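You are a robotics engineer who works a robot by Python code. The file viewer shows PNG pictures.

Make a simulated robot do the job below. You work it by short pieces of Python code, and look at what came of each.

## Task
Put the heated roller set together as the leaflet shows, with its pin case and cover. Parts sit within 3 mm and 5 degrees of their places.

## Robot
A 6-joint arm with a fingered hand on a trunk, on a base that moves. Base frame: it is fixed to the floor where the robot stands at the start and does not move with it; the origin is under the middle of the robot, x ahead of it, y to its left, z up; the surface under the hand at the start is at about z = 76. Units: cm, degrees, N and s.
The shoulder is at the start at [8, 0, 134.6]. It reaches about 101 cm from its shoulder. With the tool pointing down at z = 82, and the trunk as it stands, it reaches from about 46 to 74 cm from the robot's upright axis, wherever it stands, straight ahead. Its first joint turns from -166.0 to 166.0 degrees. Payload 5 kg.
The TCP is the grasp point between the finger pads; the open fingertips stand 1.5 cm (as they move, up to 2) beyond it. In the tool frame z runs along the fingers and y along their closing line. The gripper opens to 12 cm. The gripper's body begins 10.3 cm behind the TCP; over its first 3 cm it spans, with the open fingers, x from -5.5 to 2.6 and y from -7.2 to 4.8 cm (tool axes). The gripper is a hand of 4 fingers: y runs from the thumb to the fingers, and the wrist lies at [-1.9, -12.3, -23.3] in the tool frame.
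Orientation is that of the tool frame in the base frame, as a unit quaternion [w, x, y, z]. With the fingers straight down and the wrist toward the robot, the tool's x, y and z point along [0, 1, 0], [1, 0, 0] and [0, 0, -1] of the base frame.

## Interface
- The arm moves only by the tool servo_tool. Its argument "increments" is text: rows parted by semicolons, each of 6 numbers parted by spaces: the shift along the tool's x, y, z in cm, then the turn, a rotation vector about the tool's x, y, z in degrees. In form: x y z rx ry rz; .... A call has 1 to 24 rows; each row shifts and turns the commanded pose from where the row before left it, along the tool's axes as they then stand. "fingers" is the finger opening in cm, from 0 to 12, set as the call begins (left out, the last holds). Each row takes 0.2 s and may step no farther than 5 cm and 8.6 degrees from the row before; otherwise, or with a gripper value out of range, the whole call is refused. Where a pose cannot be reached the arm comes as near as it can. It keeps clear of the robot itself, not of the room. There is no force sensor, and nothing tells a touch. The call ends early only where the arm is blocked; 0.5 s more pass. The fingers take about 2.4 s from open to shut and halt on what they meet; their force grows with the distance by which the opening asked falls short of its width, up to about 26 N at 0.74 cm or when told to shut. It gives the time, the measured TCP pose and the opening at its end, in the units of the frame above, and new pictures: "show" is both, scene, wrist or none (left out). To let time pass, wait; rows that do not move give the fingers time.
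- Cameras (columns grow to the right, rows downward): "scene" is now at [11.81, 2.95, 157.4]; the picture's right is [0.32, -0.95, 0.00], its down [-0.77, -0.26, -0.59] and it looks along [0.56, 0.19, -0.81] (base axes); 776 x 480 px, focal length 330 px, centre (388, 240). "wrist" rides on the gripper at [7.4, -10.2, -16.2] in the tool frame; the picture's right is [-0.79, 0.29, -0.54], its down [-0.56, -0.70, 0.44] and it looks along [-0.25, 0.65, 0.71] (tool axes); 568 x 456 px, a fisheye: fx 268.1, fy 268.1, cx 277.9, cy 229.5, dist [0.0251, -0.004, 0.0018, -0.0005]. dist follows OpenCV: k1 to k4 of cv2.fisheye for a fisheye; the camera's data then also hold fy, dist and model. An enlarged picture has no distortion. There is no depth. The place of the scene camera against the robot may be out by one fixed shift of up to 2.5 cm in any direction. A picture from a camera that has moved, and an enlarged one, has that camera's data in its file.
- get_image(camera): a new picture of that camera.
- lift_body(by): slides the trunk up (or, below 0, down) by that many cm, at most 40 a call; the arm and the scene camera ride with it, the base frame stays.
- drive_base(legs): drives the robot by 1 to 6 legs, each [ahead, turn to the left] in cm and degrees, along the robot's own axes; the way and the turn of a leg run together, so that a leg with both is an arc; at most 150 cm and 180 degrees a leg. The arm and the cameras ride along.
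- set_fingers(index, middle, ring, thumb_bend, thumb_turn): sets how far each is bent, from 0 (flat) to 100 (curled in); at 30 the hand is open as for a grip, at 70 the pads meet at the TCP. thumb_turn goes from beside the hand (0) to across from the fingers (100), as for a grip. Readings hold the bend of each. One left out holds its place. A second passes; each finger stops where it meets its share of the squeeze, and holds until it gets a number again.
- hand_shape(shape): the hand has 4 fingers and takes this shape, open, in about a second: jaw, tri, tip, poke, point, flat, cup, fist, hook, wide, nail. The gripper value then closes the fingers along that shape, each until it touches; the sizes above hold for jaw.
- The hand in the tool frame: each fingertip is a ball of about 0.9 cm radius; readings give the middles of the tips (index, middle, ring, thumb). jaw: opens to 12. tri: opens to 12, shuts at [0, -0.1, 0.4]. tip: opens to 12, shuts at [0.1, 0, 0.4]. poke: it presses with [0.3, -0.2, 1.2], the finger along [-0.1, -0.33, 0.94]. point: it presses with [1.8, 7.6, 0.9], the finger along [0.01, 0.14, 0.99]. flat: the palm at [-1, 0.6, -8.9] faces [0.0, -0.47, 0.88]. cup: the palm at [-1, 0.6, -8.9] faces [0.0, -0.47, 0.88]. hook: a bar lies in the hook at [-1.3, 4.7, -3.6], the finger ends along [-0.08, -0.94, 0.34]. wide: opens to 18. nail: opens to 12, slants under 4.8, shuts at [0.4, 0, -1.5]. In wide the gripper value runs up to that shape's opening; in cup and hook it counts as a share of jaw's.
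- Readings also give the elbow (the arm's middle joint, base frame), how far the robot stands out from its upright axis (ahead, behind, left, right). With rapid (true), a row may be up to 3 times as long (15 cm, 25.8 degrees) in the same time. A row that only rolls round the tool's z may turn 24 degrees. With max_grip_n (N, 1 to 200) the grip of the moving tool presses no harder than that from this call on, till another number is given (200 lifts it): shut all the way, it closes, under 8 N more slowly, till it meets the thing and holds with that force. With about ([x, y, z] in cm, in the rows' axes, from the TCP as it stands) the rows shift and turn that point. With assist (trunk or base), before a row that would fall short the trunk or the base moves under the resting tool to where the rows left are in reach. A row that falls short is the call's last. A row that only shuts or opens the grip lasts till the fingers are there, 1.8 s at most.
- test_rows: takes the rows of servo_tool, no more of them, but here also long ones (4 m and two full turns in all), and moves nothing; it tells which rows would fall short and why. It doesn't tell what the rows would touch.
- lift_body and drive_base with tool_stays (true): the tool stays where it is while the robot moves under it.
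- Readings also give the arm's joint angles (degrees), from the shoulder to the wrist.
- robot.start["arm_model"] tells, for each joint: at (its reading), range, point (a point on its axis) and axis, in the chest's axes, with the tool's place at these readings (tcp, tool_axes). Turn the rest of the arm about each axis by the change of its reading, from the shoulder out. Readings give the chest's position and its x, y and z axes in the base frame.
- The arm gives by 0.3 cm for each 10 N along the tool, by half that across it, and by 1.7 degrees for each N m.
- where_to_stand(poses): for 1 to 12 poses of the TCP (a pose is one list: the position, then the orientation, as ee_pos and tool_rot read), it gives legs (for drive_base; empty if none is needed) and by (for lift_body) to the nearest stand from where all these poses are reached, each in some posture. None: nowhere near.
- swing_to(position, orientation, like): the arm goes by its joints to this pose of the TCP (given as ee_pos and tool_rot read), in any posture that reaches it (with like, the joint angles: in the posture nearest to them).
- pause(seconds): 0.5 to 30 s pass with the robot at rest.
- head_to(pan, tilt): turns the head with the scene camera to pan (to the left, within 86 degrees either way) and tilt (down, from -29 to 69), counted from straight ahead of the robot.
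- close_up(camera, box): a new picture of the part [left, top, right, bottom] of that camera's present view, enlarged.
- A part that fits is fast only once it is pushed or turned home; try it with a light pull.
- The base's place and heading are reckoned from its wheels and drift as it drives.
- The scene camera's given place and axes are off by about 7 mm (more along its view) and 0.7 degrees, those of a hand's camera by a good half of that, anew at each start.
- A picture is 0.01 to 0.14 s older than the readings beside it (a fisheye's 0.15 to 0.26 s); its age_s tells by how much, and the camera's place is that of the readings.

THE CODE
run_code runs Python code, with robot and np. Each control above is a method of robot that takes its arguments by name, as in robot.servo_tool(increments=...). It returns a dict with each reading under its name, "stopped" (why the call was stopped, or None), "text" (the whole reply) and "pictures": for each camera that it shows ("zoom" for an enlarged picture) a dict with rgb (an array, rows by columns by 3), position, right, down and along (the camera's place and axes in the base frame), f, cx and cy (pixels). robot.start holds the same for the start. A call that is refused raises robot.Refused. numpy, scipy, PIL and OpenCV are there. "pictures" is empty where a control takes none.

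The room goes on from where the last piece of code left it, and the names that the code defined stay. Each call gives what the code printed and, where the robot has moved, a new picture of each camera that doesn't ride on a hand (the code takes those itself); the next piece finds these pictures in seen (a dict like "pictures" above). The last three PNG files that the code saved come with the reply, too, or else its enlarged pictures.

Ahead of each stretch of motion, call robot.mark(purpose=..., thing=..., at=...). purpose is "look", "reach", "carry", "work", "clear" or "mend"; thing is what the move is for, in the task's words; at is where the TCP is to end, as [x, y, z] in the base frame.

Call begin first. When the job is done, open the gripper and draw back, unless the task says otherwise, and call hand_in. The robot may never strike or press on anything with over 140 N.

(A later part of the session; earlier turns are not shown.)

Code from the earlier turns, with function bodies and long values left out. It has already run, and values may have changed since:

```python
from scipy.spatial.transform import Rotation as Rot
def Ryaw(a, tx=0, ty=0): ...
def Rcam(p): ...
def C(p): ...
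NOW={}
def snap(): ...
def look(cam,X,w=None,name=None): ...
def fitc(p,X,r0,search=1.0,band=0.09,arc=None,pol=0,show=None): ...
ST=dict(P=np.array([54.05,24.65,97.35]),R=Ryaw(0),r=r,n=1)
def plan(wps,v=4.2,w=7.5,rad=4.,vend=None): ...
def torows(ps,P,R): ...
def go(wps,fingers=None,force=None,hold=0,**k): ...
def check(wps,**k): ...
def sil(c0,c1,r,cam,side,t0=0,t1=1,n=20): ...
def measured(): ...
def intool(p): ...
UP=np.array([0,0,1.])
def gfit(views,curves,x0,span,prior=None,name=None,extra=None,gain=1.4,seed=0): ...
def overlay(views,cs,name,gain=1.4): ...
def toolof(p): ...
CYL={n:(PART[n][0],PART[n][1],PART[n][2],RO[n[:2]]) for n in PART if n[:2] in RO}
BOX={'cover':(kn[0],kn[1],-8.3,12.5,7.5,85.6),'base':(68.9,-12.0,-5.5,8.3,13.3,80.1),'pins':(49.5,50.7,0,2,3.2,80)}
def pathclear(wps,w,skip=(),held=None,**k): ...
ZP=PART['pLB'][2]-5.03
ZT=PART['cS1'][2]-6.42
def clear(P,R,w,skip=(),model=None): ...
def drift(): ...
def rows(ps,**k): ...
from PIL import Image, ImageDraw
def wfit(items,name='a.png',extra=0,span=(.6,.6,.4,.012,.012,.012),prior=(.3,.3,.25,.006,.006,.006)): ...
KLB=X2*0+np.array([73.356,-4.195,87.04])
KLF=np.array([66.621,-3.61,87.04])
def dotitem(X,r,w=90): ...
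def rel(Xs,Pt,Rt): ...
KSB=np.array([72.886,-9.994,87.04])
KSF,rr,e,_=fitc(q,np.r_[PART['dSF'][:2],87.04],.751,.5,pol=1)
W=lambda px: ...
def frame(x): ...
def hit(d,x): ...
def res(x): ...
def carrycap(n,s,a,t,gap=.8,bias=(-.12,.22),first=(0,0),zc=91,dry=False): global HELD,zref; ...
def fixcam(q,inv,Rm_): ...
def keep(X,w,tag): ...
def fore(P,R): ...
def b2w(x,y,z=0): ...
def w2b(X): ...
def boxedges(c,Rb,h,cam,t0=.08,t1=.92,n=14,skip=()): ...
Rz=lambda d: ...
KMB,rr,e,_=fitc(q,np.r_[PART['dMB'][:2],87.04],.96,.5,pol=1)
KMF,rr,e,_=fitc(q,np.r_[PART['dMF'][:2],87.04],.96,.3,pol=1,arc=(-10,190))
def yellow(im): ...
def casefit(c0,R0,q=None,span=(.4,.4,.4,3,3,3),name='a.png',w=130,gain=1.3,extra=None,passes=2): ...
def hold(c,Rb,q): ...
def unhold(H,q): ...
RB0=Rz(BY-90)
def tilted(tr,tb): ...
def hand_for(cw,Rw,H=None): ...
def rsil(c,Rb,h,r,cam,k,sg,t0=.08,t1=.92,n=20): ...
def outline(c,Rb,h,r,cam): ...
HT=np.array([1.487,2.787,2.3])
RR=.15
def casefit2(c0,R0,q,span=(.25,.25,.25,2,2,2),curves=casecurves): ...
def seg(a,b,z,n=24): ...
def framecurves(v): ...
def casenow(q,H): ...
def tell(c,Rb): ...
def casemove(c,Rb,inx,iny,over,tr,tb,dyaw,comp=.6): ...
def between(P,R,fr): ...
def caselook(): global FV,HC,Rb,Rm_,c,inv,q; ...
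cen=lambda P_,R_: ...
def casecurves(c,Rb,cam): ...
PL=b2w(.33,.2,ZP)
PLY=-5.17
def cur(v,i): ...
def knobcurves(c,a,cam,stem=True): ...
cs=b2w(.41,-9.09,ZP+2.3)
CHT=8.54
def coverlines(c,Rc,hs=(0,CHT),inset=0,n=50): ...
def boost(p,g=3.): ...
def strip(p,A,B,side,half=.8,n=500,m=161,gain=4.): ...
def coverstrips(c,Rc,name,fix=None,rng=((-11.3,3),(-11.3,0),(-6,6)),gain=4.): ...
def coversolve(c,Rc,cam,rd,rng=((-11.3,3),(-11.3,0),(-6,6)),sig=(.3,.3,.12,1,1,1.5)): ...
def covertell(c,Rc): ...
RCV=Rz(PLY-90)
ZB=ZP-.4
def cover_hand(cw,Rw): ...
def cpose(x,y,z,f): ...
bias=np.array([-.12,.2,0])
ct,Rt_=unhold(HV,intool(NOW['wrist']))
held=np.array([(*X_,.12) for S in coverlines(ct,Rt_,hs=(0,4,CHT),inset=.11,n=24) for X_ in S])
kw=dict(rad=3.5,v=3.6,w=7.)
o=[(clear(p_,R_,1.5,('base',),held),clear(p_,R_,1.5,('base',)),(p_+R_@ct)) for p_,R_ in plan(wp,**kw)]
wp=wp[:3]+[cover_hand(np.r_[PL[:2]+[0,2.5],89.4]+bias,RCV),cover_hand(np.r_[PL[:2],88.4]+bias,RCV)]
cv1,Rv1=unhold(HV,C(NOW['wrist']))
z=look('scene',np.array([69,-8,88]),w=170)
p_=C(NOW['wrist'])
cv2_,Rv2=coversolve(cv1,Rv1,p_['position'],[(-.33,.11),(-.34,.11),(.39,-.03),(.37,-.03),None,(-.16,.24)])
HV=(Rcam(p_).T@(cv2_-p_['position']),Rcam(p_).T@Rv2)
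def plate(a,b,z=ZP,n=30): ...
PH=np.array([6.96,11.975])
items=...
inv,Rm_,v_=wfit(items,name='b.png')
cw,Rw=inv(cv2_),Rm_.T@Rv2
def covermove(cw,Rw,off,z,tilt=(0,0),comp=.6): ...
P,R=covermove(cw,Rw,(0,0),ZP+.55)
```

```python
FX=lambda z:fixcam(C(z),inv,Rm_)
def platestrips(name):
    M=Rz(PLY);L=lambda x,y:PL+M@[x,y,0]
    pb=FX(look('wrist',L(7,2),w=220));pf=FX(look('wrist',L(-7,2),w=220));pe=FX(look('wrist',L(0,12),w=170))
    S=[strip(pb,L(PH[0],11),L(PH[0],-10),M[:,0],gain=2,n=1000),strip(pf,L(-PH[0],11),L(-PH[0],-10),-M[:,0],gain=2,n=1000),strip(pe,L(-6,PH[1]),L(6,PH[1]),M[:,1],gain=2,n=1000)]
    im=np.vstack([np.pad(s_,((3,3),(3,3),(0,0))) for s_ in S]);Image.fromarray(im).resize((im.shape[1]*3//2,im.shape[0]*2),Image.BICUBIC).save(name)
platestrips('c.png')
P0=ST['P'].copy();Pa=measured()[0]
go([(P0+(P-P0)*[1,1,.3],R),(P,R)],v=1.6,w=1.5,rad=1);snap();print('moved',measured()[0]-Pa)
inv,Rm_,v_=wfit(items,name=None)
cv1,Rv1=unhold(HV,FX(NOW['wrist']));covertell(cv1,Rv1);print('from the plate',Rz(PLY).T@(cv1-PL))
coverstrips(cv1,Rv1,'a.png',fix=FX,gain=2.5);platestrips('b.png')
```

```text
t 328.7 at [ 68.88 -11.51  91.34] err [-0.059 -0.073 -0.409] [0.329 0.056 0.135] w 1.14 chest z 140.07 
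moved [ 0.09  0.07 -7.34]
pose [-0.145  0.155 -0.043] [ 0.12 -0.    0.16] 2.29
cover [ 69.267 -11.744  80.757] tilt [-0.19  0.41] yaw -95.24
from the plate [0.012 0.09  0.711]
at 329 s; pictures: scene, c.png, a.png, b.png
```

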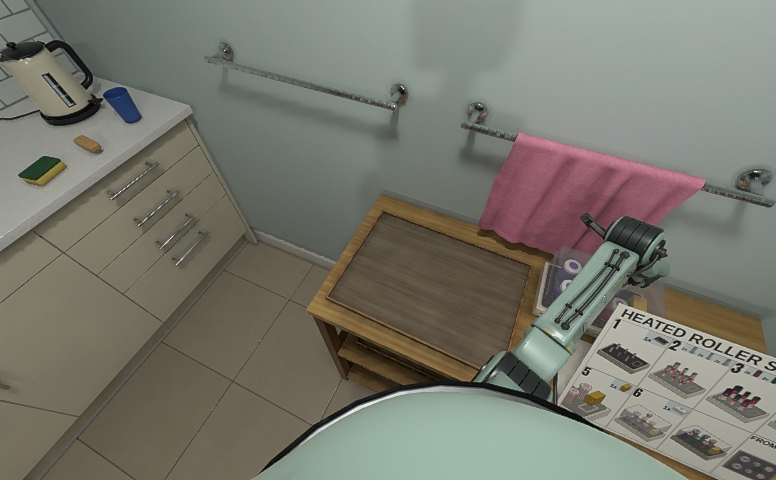

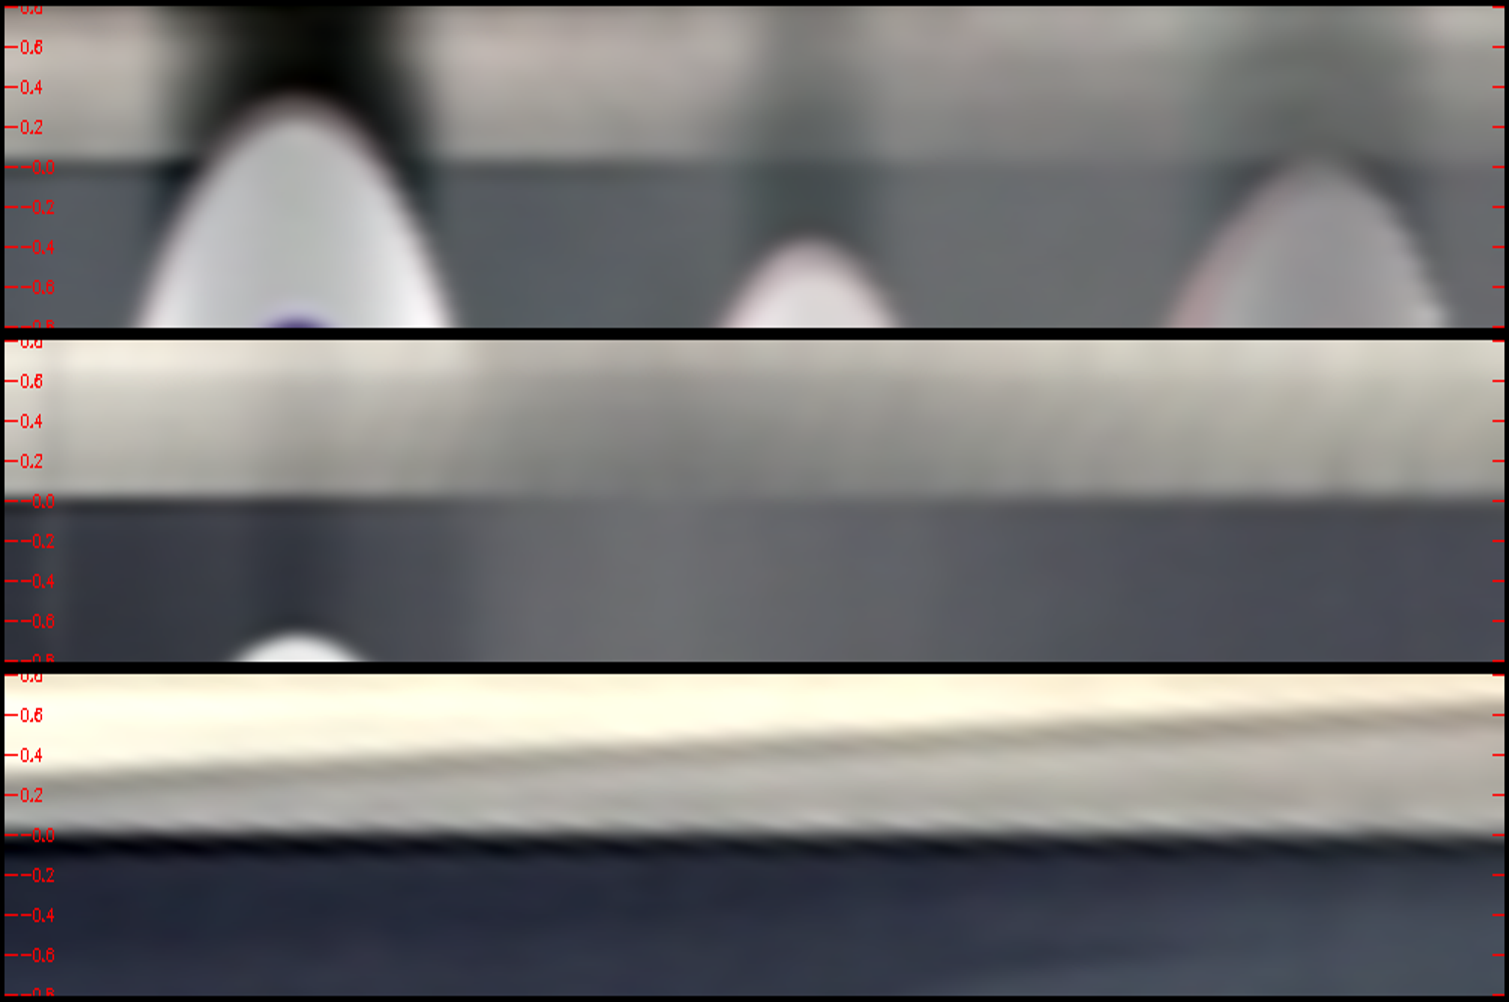

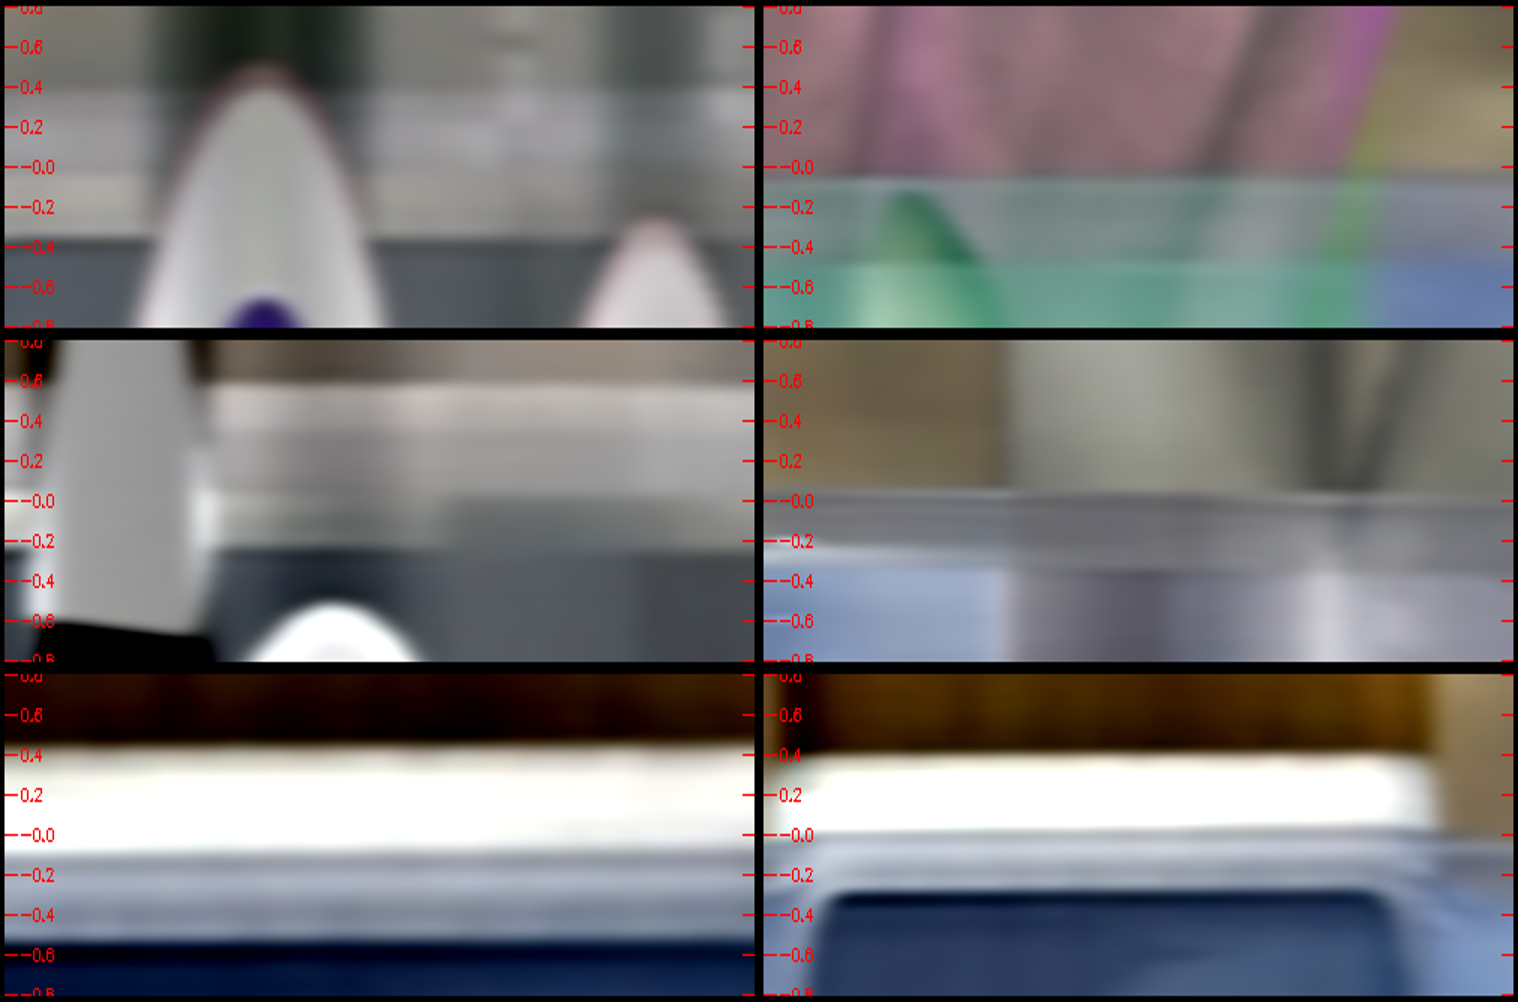

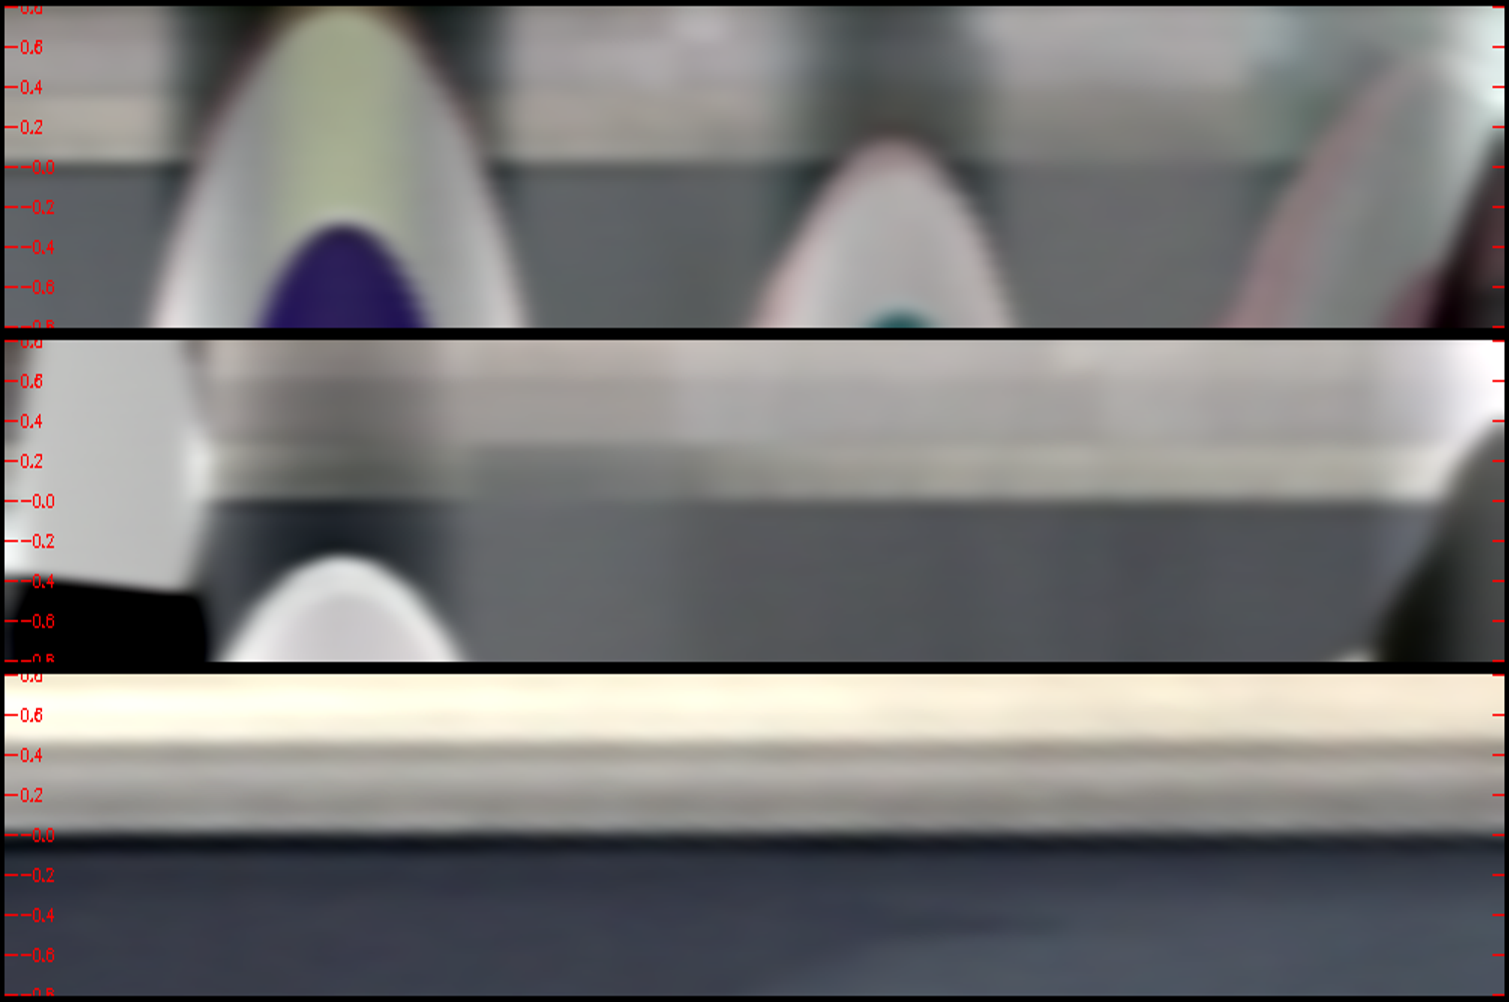

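```python
P0=ST['P']+np.r_[-drift()*.5,0];Pa=measured()[0]
robot.mark(purpose='carry',thing='cover',at=list(P0-[0,0,1.5]))
rows([(P0-[0,0,h],ST['R']) for h in(.25,.6,.95,1.25,1.45,1.55)]);snap();print('moved',measured()[0]-Pa)
inv,Rm_,v_=wfit(items,name=None)
cv1,Rv1=unhold(HV,FX(NOW['wrist']));covertell(cv1,Rv1);print('from the plate',Rz(PLY).T@(cv1-PL))
cs_=np.r_[PL[:2],ZB];coverstrips(cs_,RCV,'a.png',fix=FX,gain=2.5);platestrips('b.png')
```

```text
t 330.0 at [ 68.84 -11.44  90.45] err [-0.081 -0.002  0.251] [ 0.474 -0.018  0.135] w 1.16 chest z 140.07 
tips [1.22, 1.59, 0.48] [-0.18, -1.92, 0.4]
moved [-0.04  0.07 -0.89]
pose [-0.017  0.114  0.138] [ 0.15 -0.06  0.14] 2.23
cover [ 69.252 -11.758  79.701] tilt [-0.22  0.37] yaw -95.25
from the plate [-0.003  0.074 -0.345]
at 330 s; pictures: scene, a.png, b.png
```

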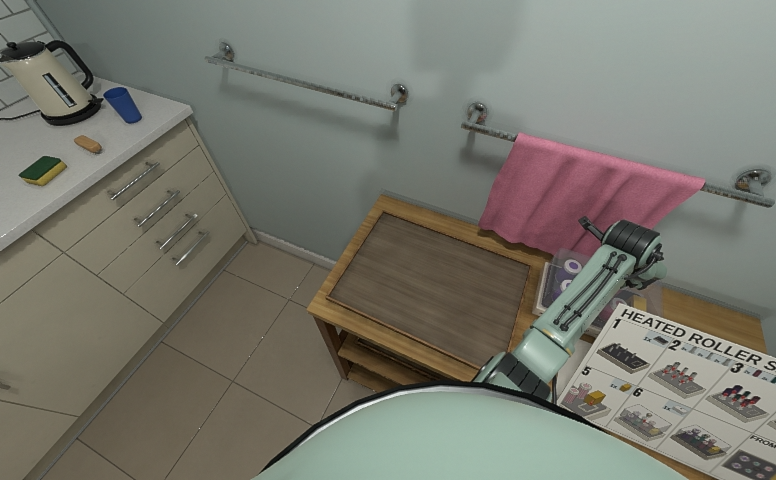

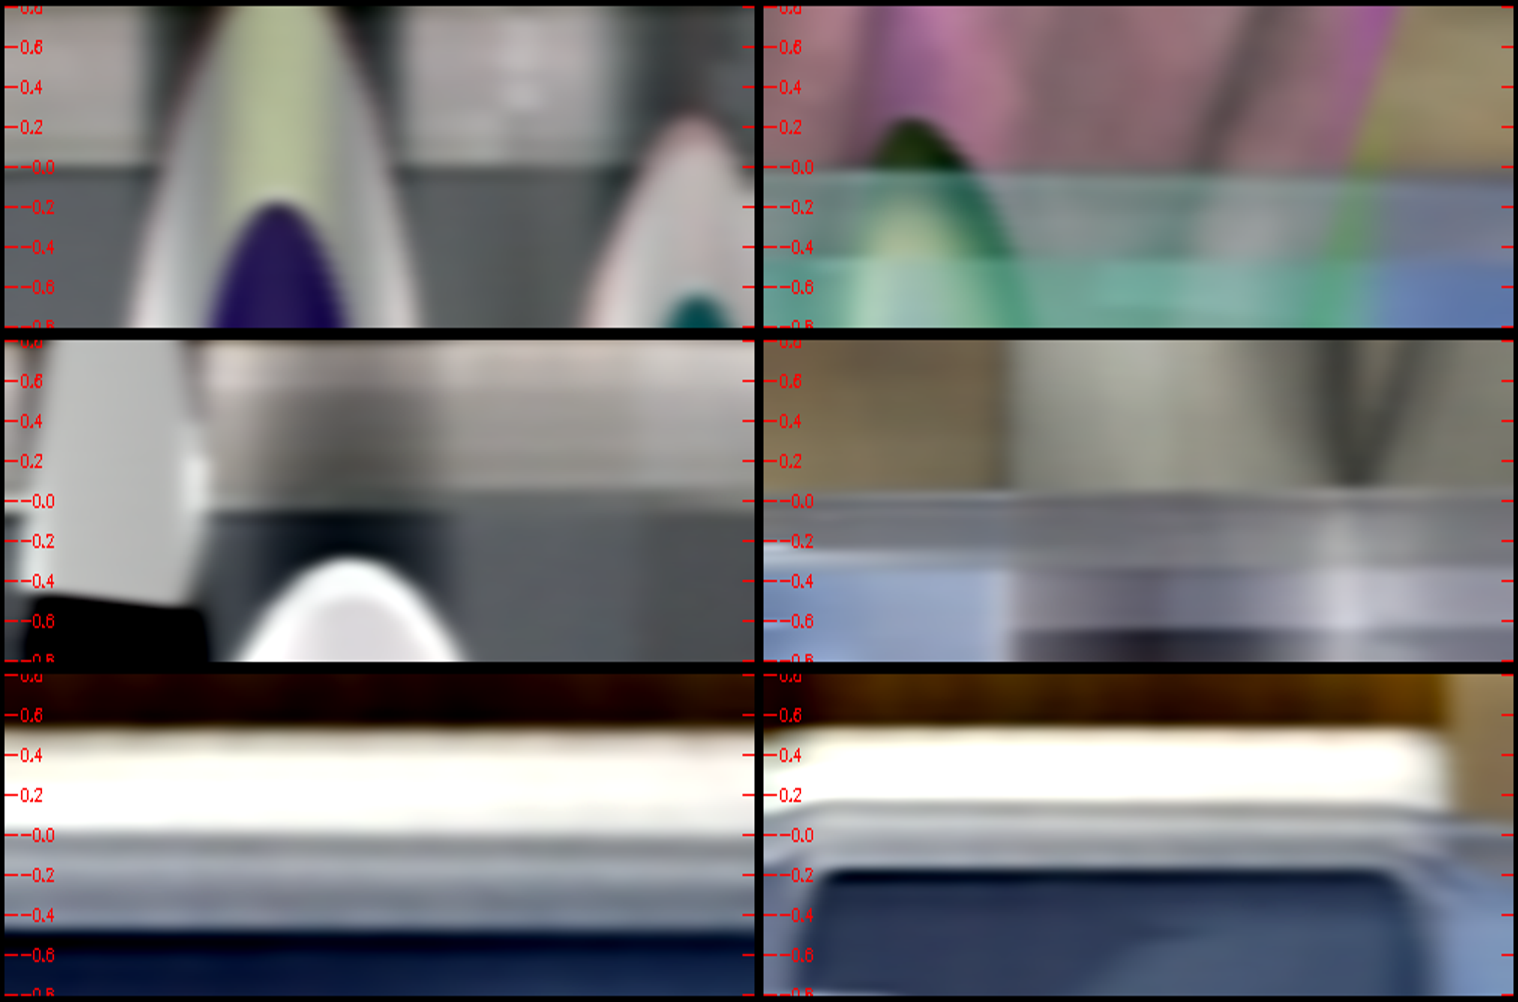

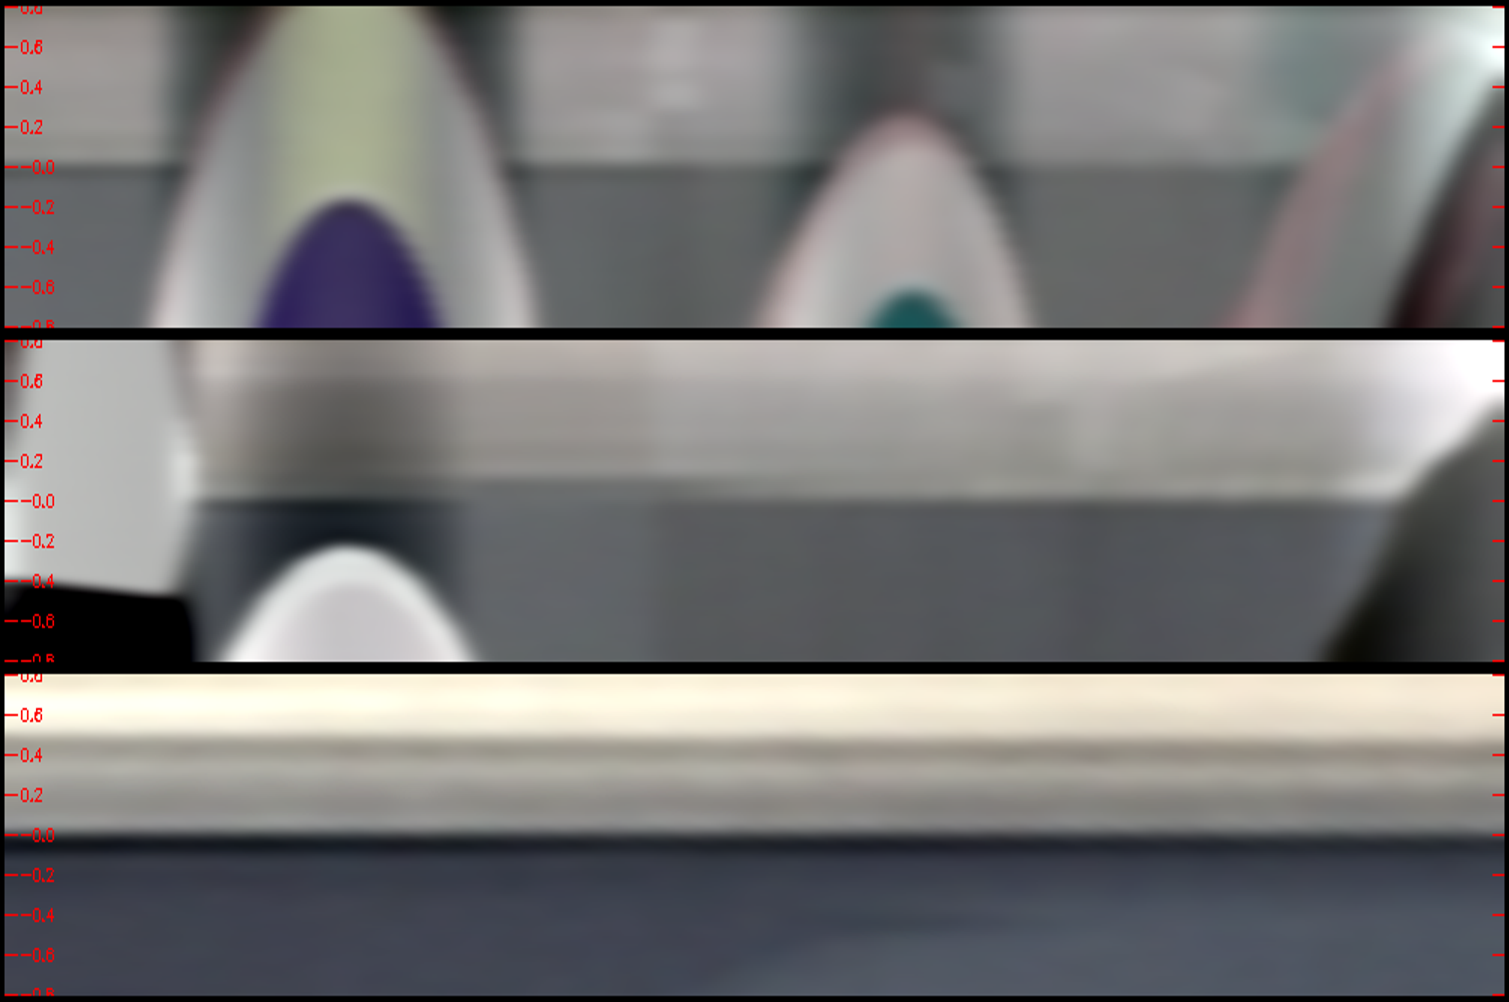

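```python
robot.mark(purpose='clear',thing='cover',at=[57,16,102])
P0=ST['P'].copy();rows([(P0+[0,0,h],ST['R']) for h in(.35,.55,.6,.6,.6)],fingers=4.6);snap()
inv,Rm_,v_=wfit(items,name=None);coverstrips(cs_,RCV,'a.png',fix=FX,gain=2.5)
zk=look('wrist',cs_+[0,0,10],w=110);Pt,Rt=toolof(zk);qk=C(zk);kk=cs_+[0,0,87.5-ZT]
v,sc=gfit([qk],lambda v,k:knobcurves(v,UP,qk['position']),kk,[.6,.6,.6],name='b.png',gain=1.2);print('knob',inv(v)-kk,Rt.T@(v-Pt),ST['r']['fingertips'])
```

```text
t 331.5 at [ 68.71 -11.46  90.36] err [-0.211 -0.022 -0.439] [0.329 0.056 0.135] w 4.81 chest z 140.12 
tips [1.11, 3.23, 0.46] [0.0, -3.6, 0.26]
pose [0.038 0.149 0.148] [0.16 0.06 0.08] 2.00
knob [-0.065 -0.009  0.074] [ 0.069  0.376 -0.371] [[1.11, 3.23, 0.46], [-1.19, 3.16, 0.42], [-3.29, -0.78, -6.7], [0.0, -3.6, 0.26]]
at 331 s; pictures: scene, a.png, b.png
```

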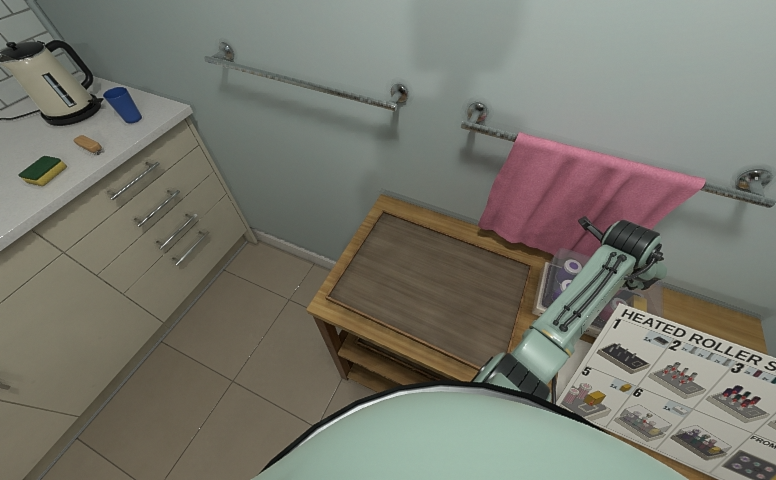

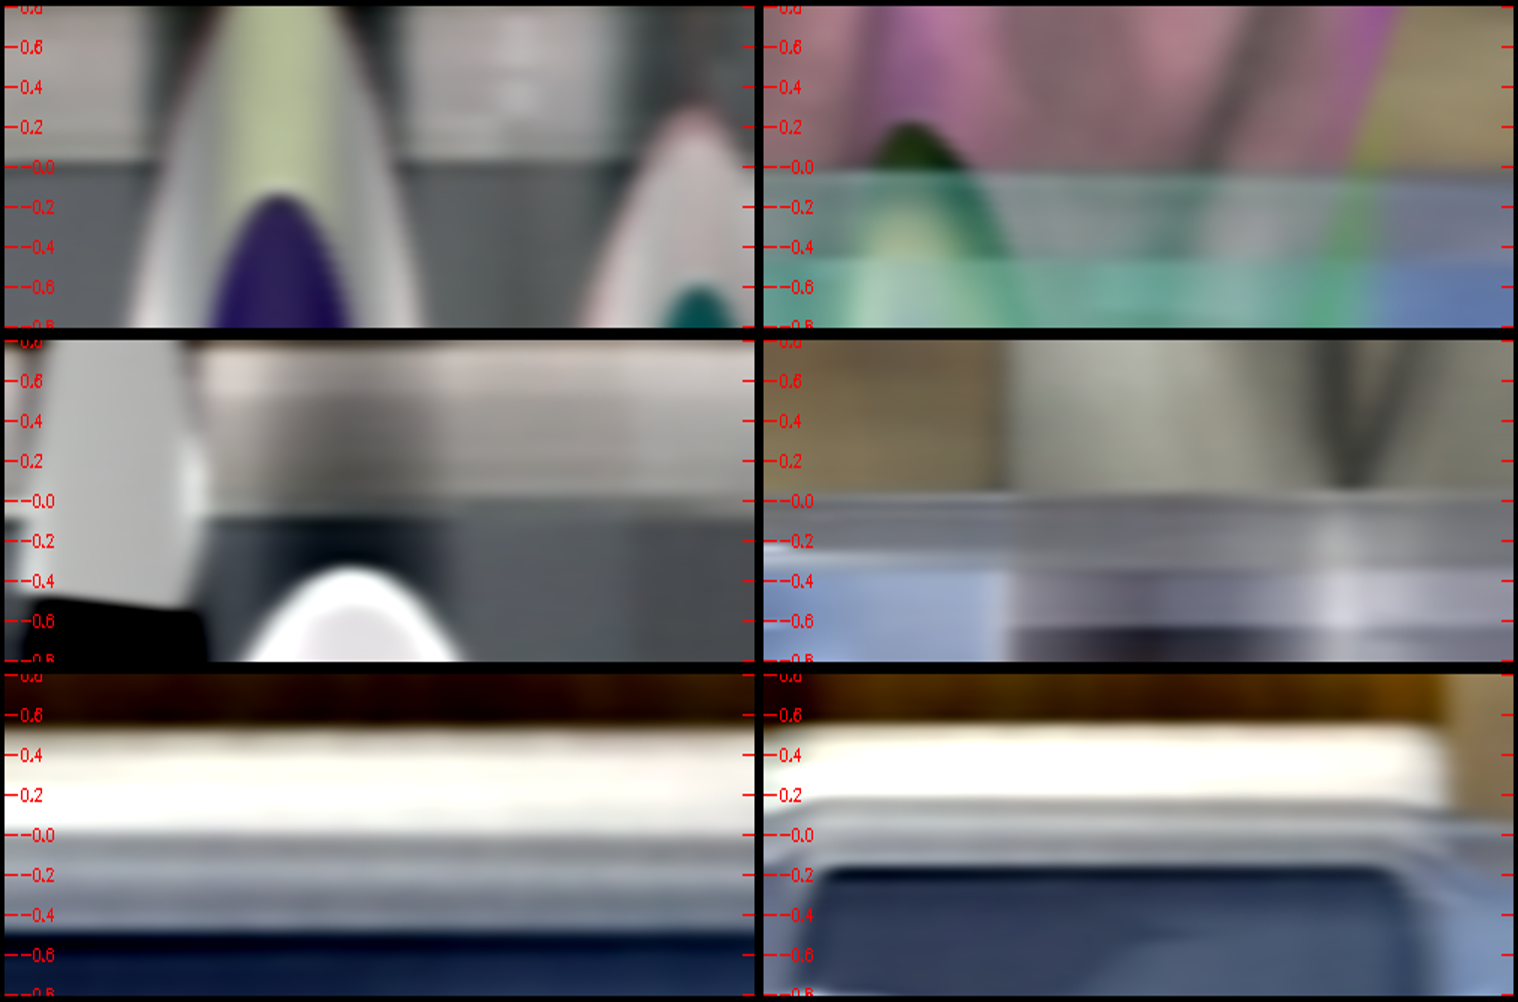

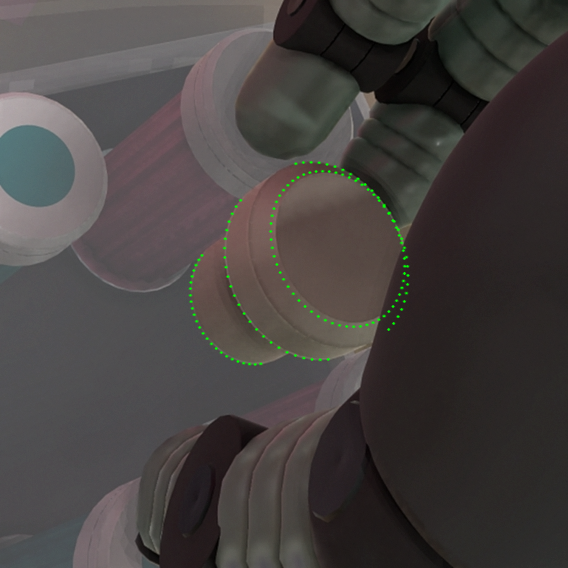

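```python
BOX['cover']=(*PL[:2],PLY,7.33,12.45,ZB+CHT);CYL['knob']=(*PL[:2],ZB+11.35,1.5)
P0=ST['P'].copy();wp=[(P0+[0,0,6.5],ST['R']),(np.array([60,18,98.]),Ryaw(35))]
check(wp,rad=4);pathclear(wp,7,rad=4)
robot.mark(purpose='clear',thing='cover',at=[60,18,98])
go(wp,rad=4,fingers=7);snap()
z=look('scene',np.array([69,-12,84]),w=150);Image.fromarray(z['rgb']).resize((1552,960),Image.BICUBIC).save('a.png')
q=C(look('scene',PL+Rz(PLY)@[-2,9,1],w=90));overlay([q],lambda k:coverlines(cs_,RCV,hs=(0,),n=60),'b.png',1.3)
Image.fromarray(NOW['wrist']['rgb']).resize((1136,912),Image.LANCZOS).save('c.png')
for nm,X_,r_,ar in(('LB',KLB,1.143,None),('LF',KLF,1.143,None),('SB',KSB,.751,None),('SF',KSF,.751,None),('MB',KMB,.96,None),('MF',KMF,.96,(-10,120))):
    q=C(look('scene',X_,w=40));o=fitc(q,X_,r_,.3,pol=1,arc=ar);print(nm,o[0]-X_,round(o[1],3))
```

```text
rows 11 ik err 0.00 leaflet 13.7 maxstep 7 [  -1.   10.    0.  123.  -21. -101.   26.]
path clear [] min 1.8
t 334.1 at [60.01 18.16 97.7 ] err [ 0.01  0.16 -0.3 ] [ 0.106 -0.203 -0.23 ] w 6.75 chest z 140.12 
LB [-0.02   0.014  0.   ] 1.139
LF [-0.015  0.008  0.   ] 1.14
SB [-0.032  0.017  0.   ] 0.749
SF [-0.016  0.017  0.   ] 0.749
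MB [-0.024  0.016  0.   ] 0.959
MF [-0.016  0.029  0.   ] 0.955
at 334 s; pictures: scene, a.png, b.png, c.png
```

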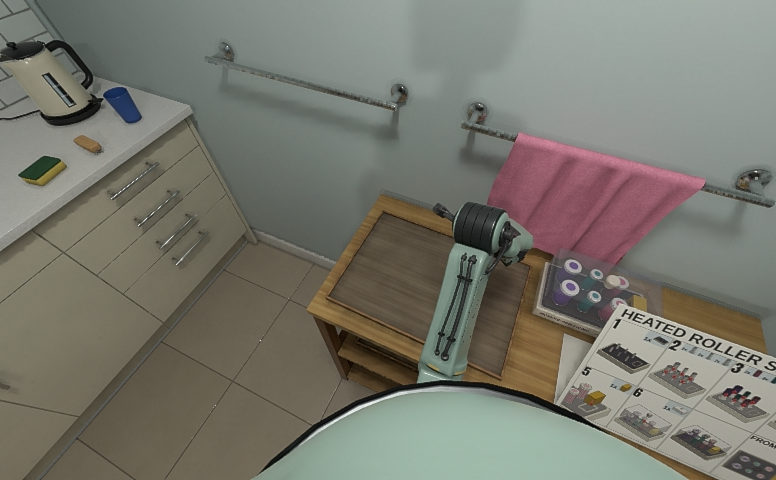

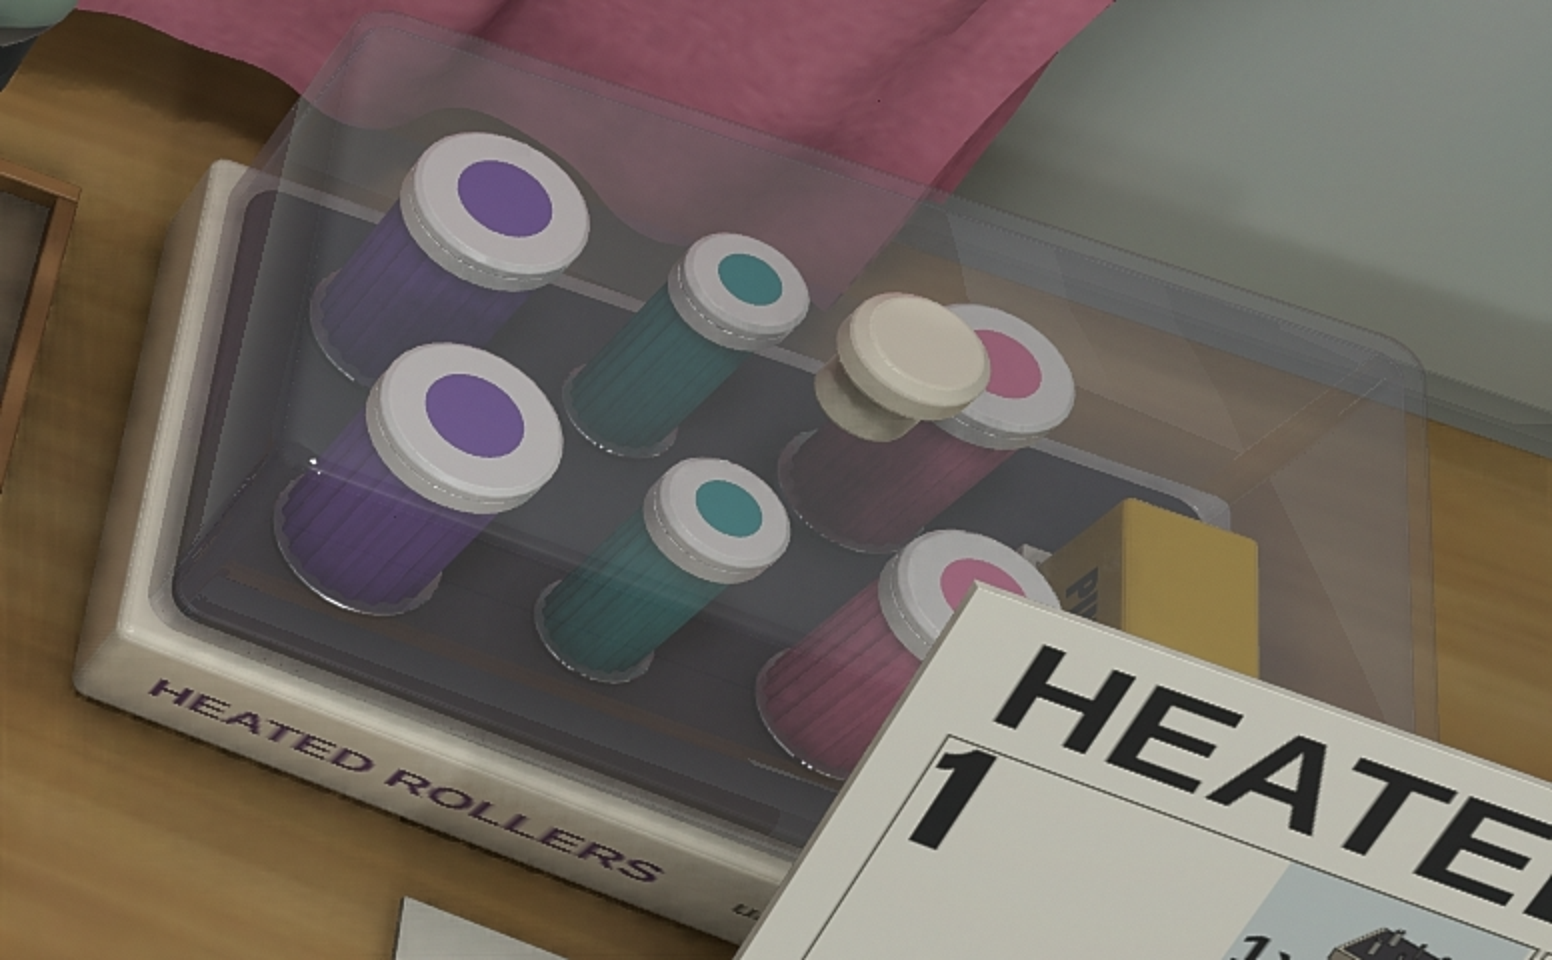

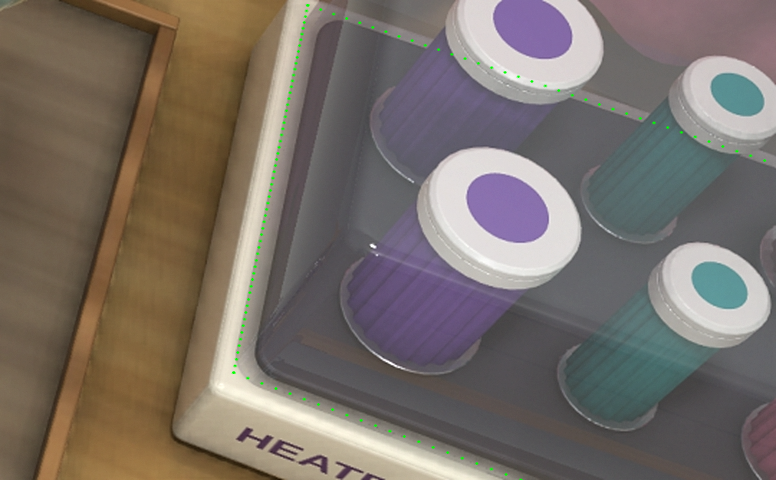

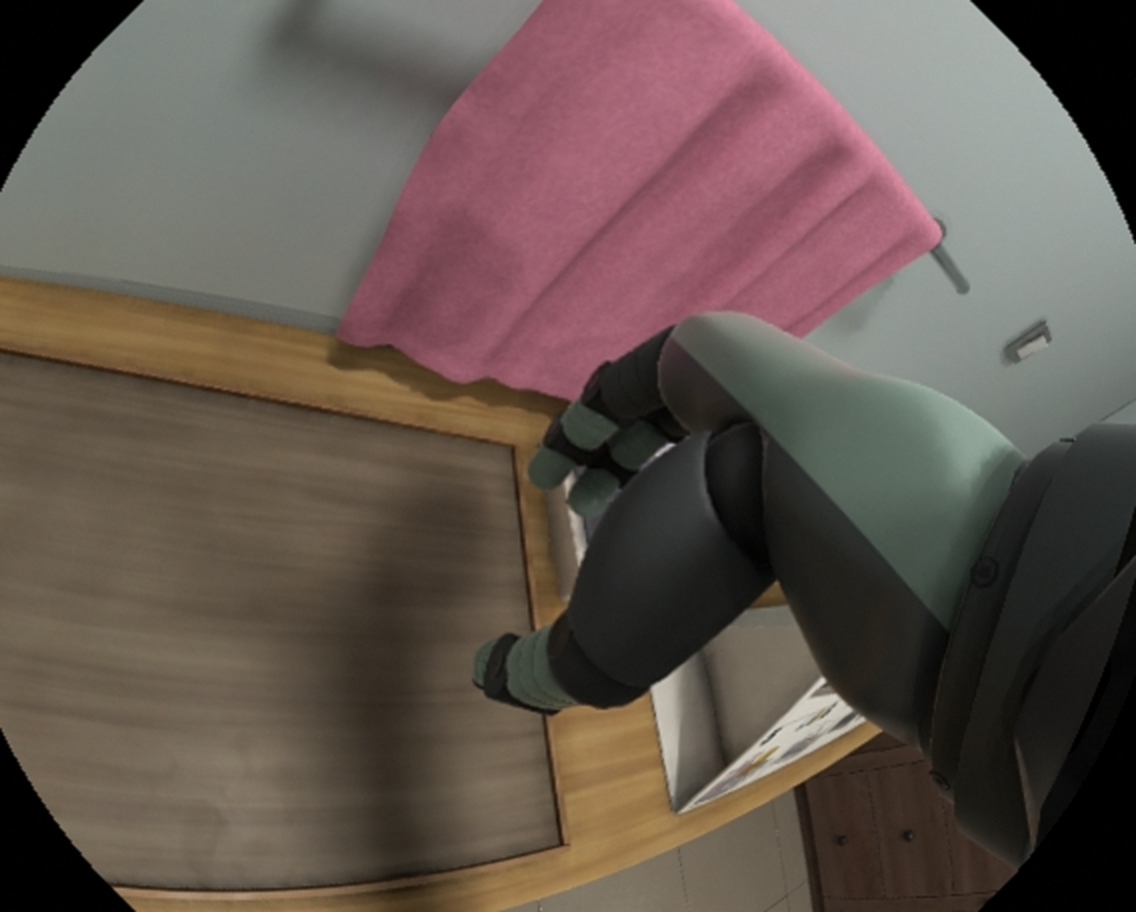

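```python
k=C(look('scene',cs_+[0,0,10],w=40));kk=cs_+[0,0,87.5-ZT]
v,sc=gfit([k],lambda v,i:knobcurves(np.r_[v,kk[2]],UP,k['position']),kk[:2],[.5,.5],name='a.png',gain=1.1);print('knob off',v-kk[:2],sc)
q=C(look('scene',cs_+RCV@[6,3,6],w=110));cam=q['position']
L=lambda *x:cs_+RCV@np.array(x,float);r_=.55
cur=[max([sil(L(-11,7.33-r_,CHT-r_),L(11.5,7.33-r_,CHT-r_),r_,cam,s_,0,1,50) for s_ in(-1,1)],key=lambda S:S[:,2].mean()),
     max([sil(L(12.45-r_,-6,CHT-r_),L(12.45-r_,6.5,CHT-r_),r_,cam,s_,0,1,40) for s_ in(-1,1)],key=lambda S:S[:,2].mean())]
overlay([boost(q,1.8)],lambda i:cur+[S for S,_ in outline(cs,Rz(.3)@RB0,HT,RR,cam)],'b.png',1.)
```

```text
knob off [ 0.017 -0.051] 1.6045537920526811
at 334 s; pictures: a.png, b.png
```

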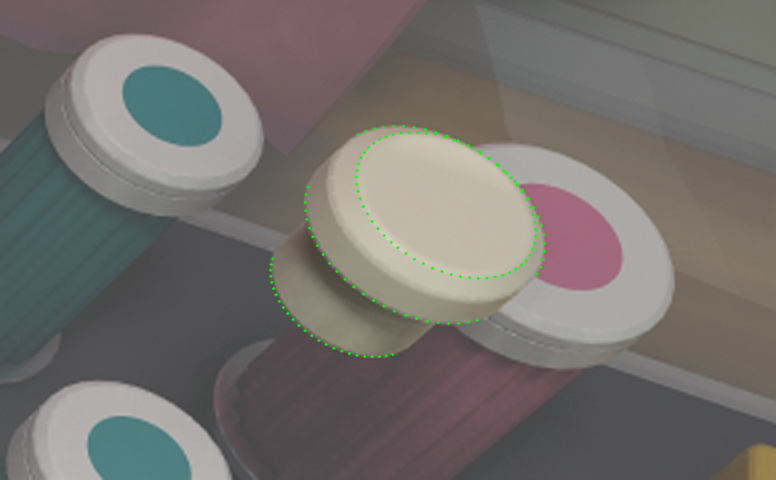

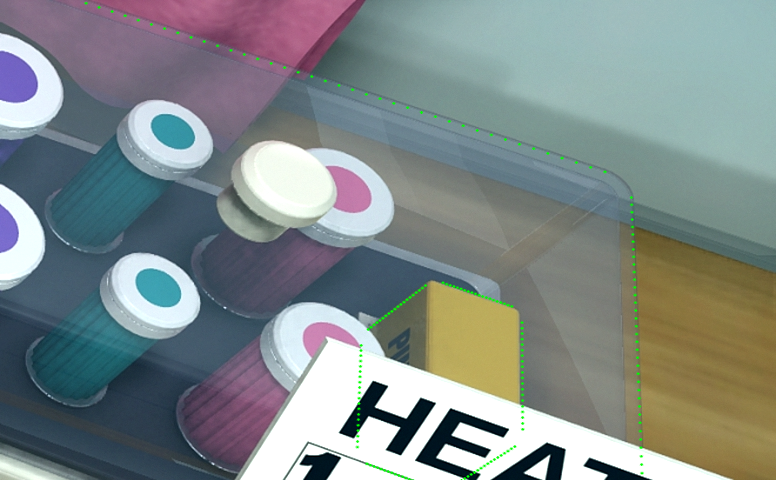

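Request:
hand_in()

```text
Handed in.
```

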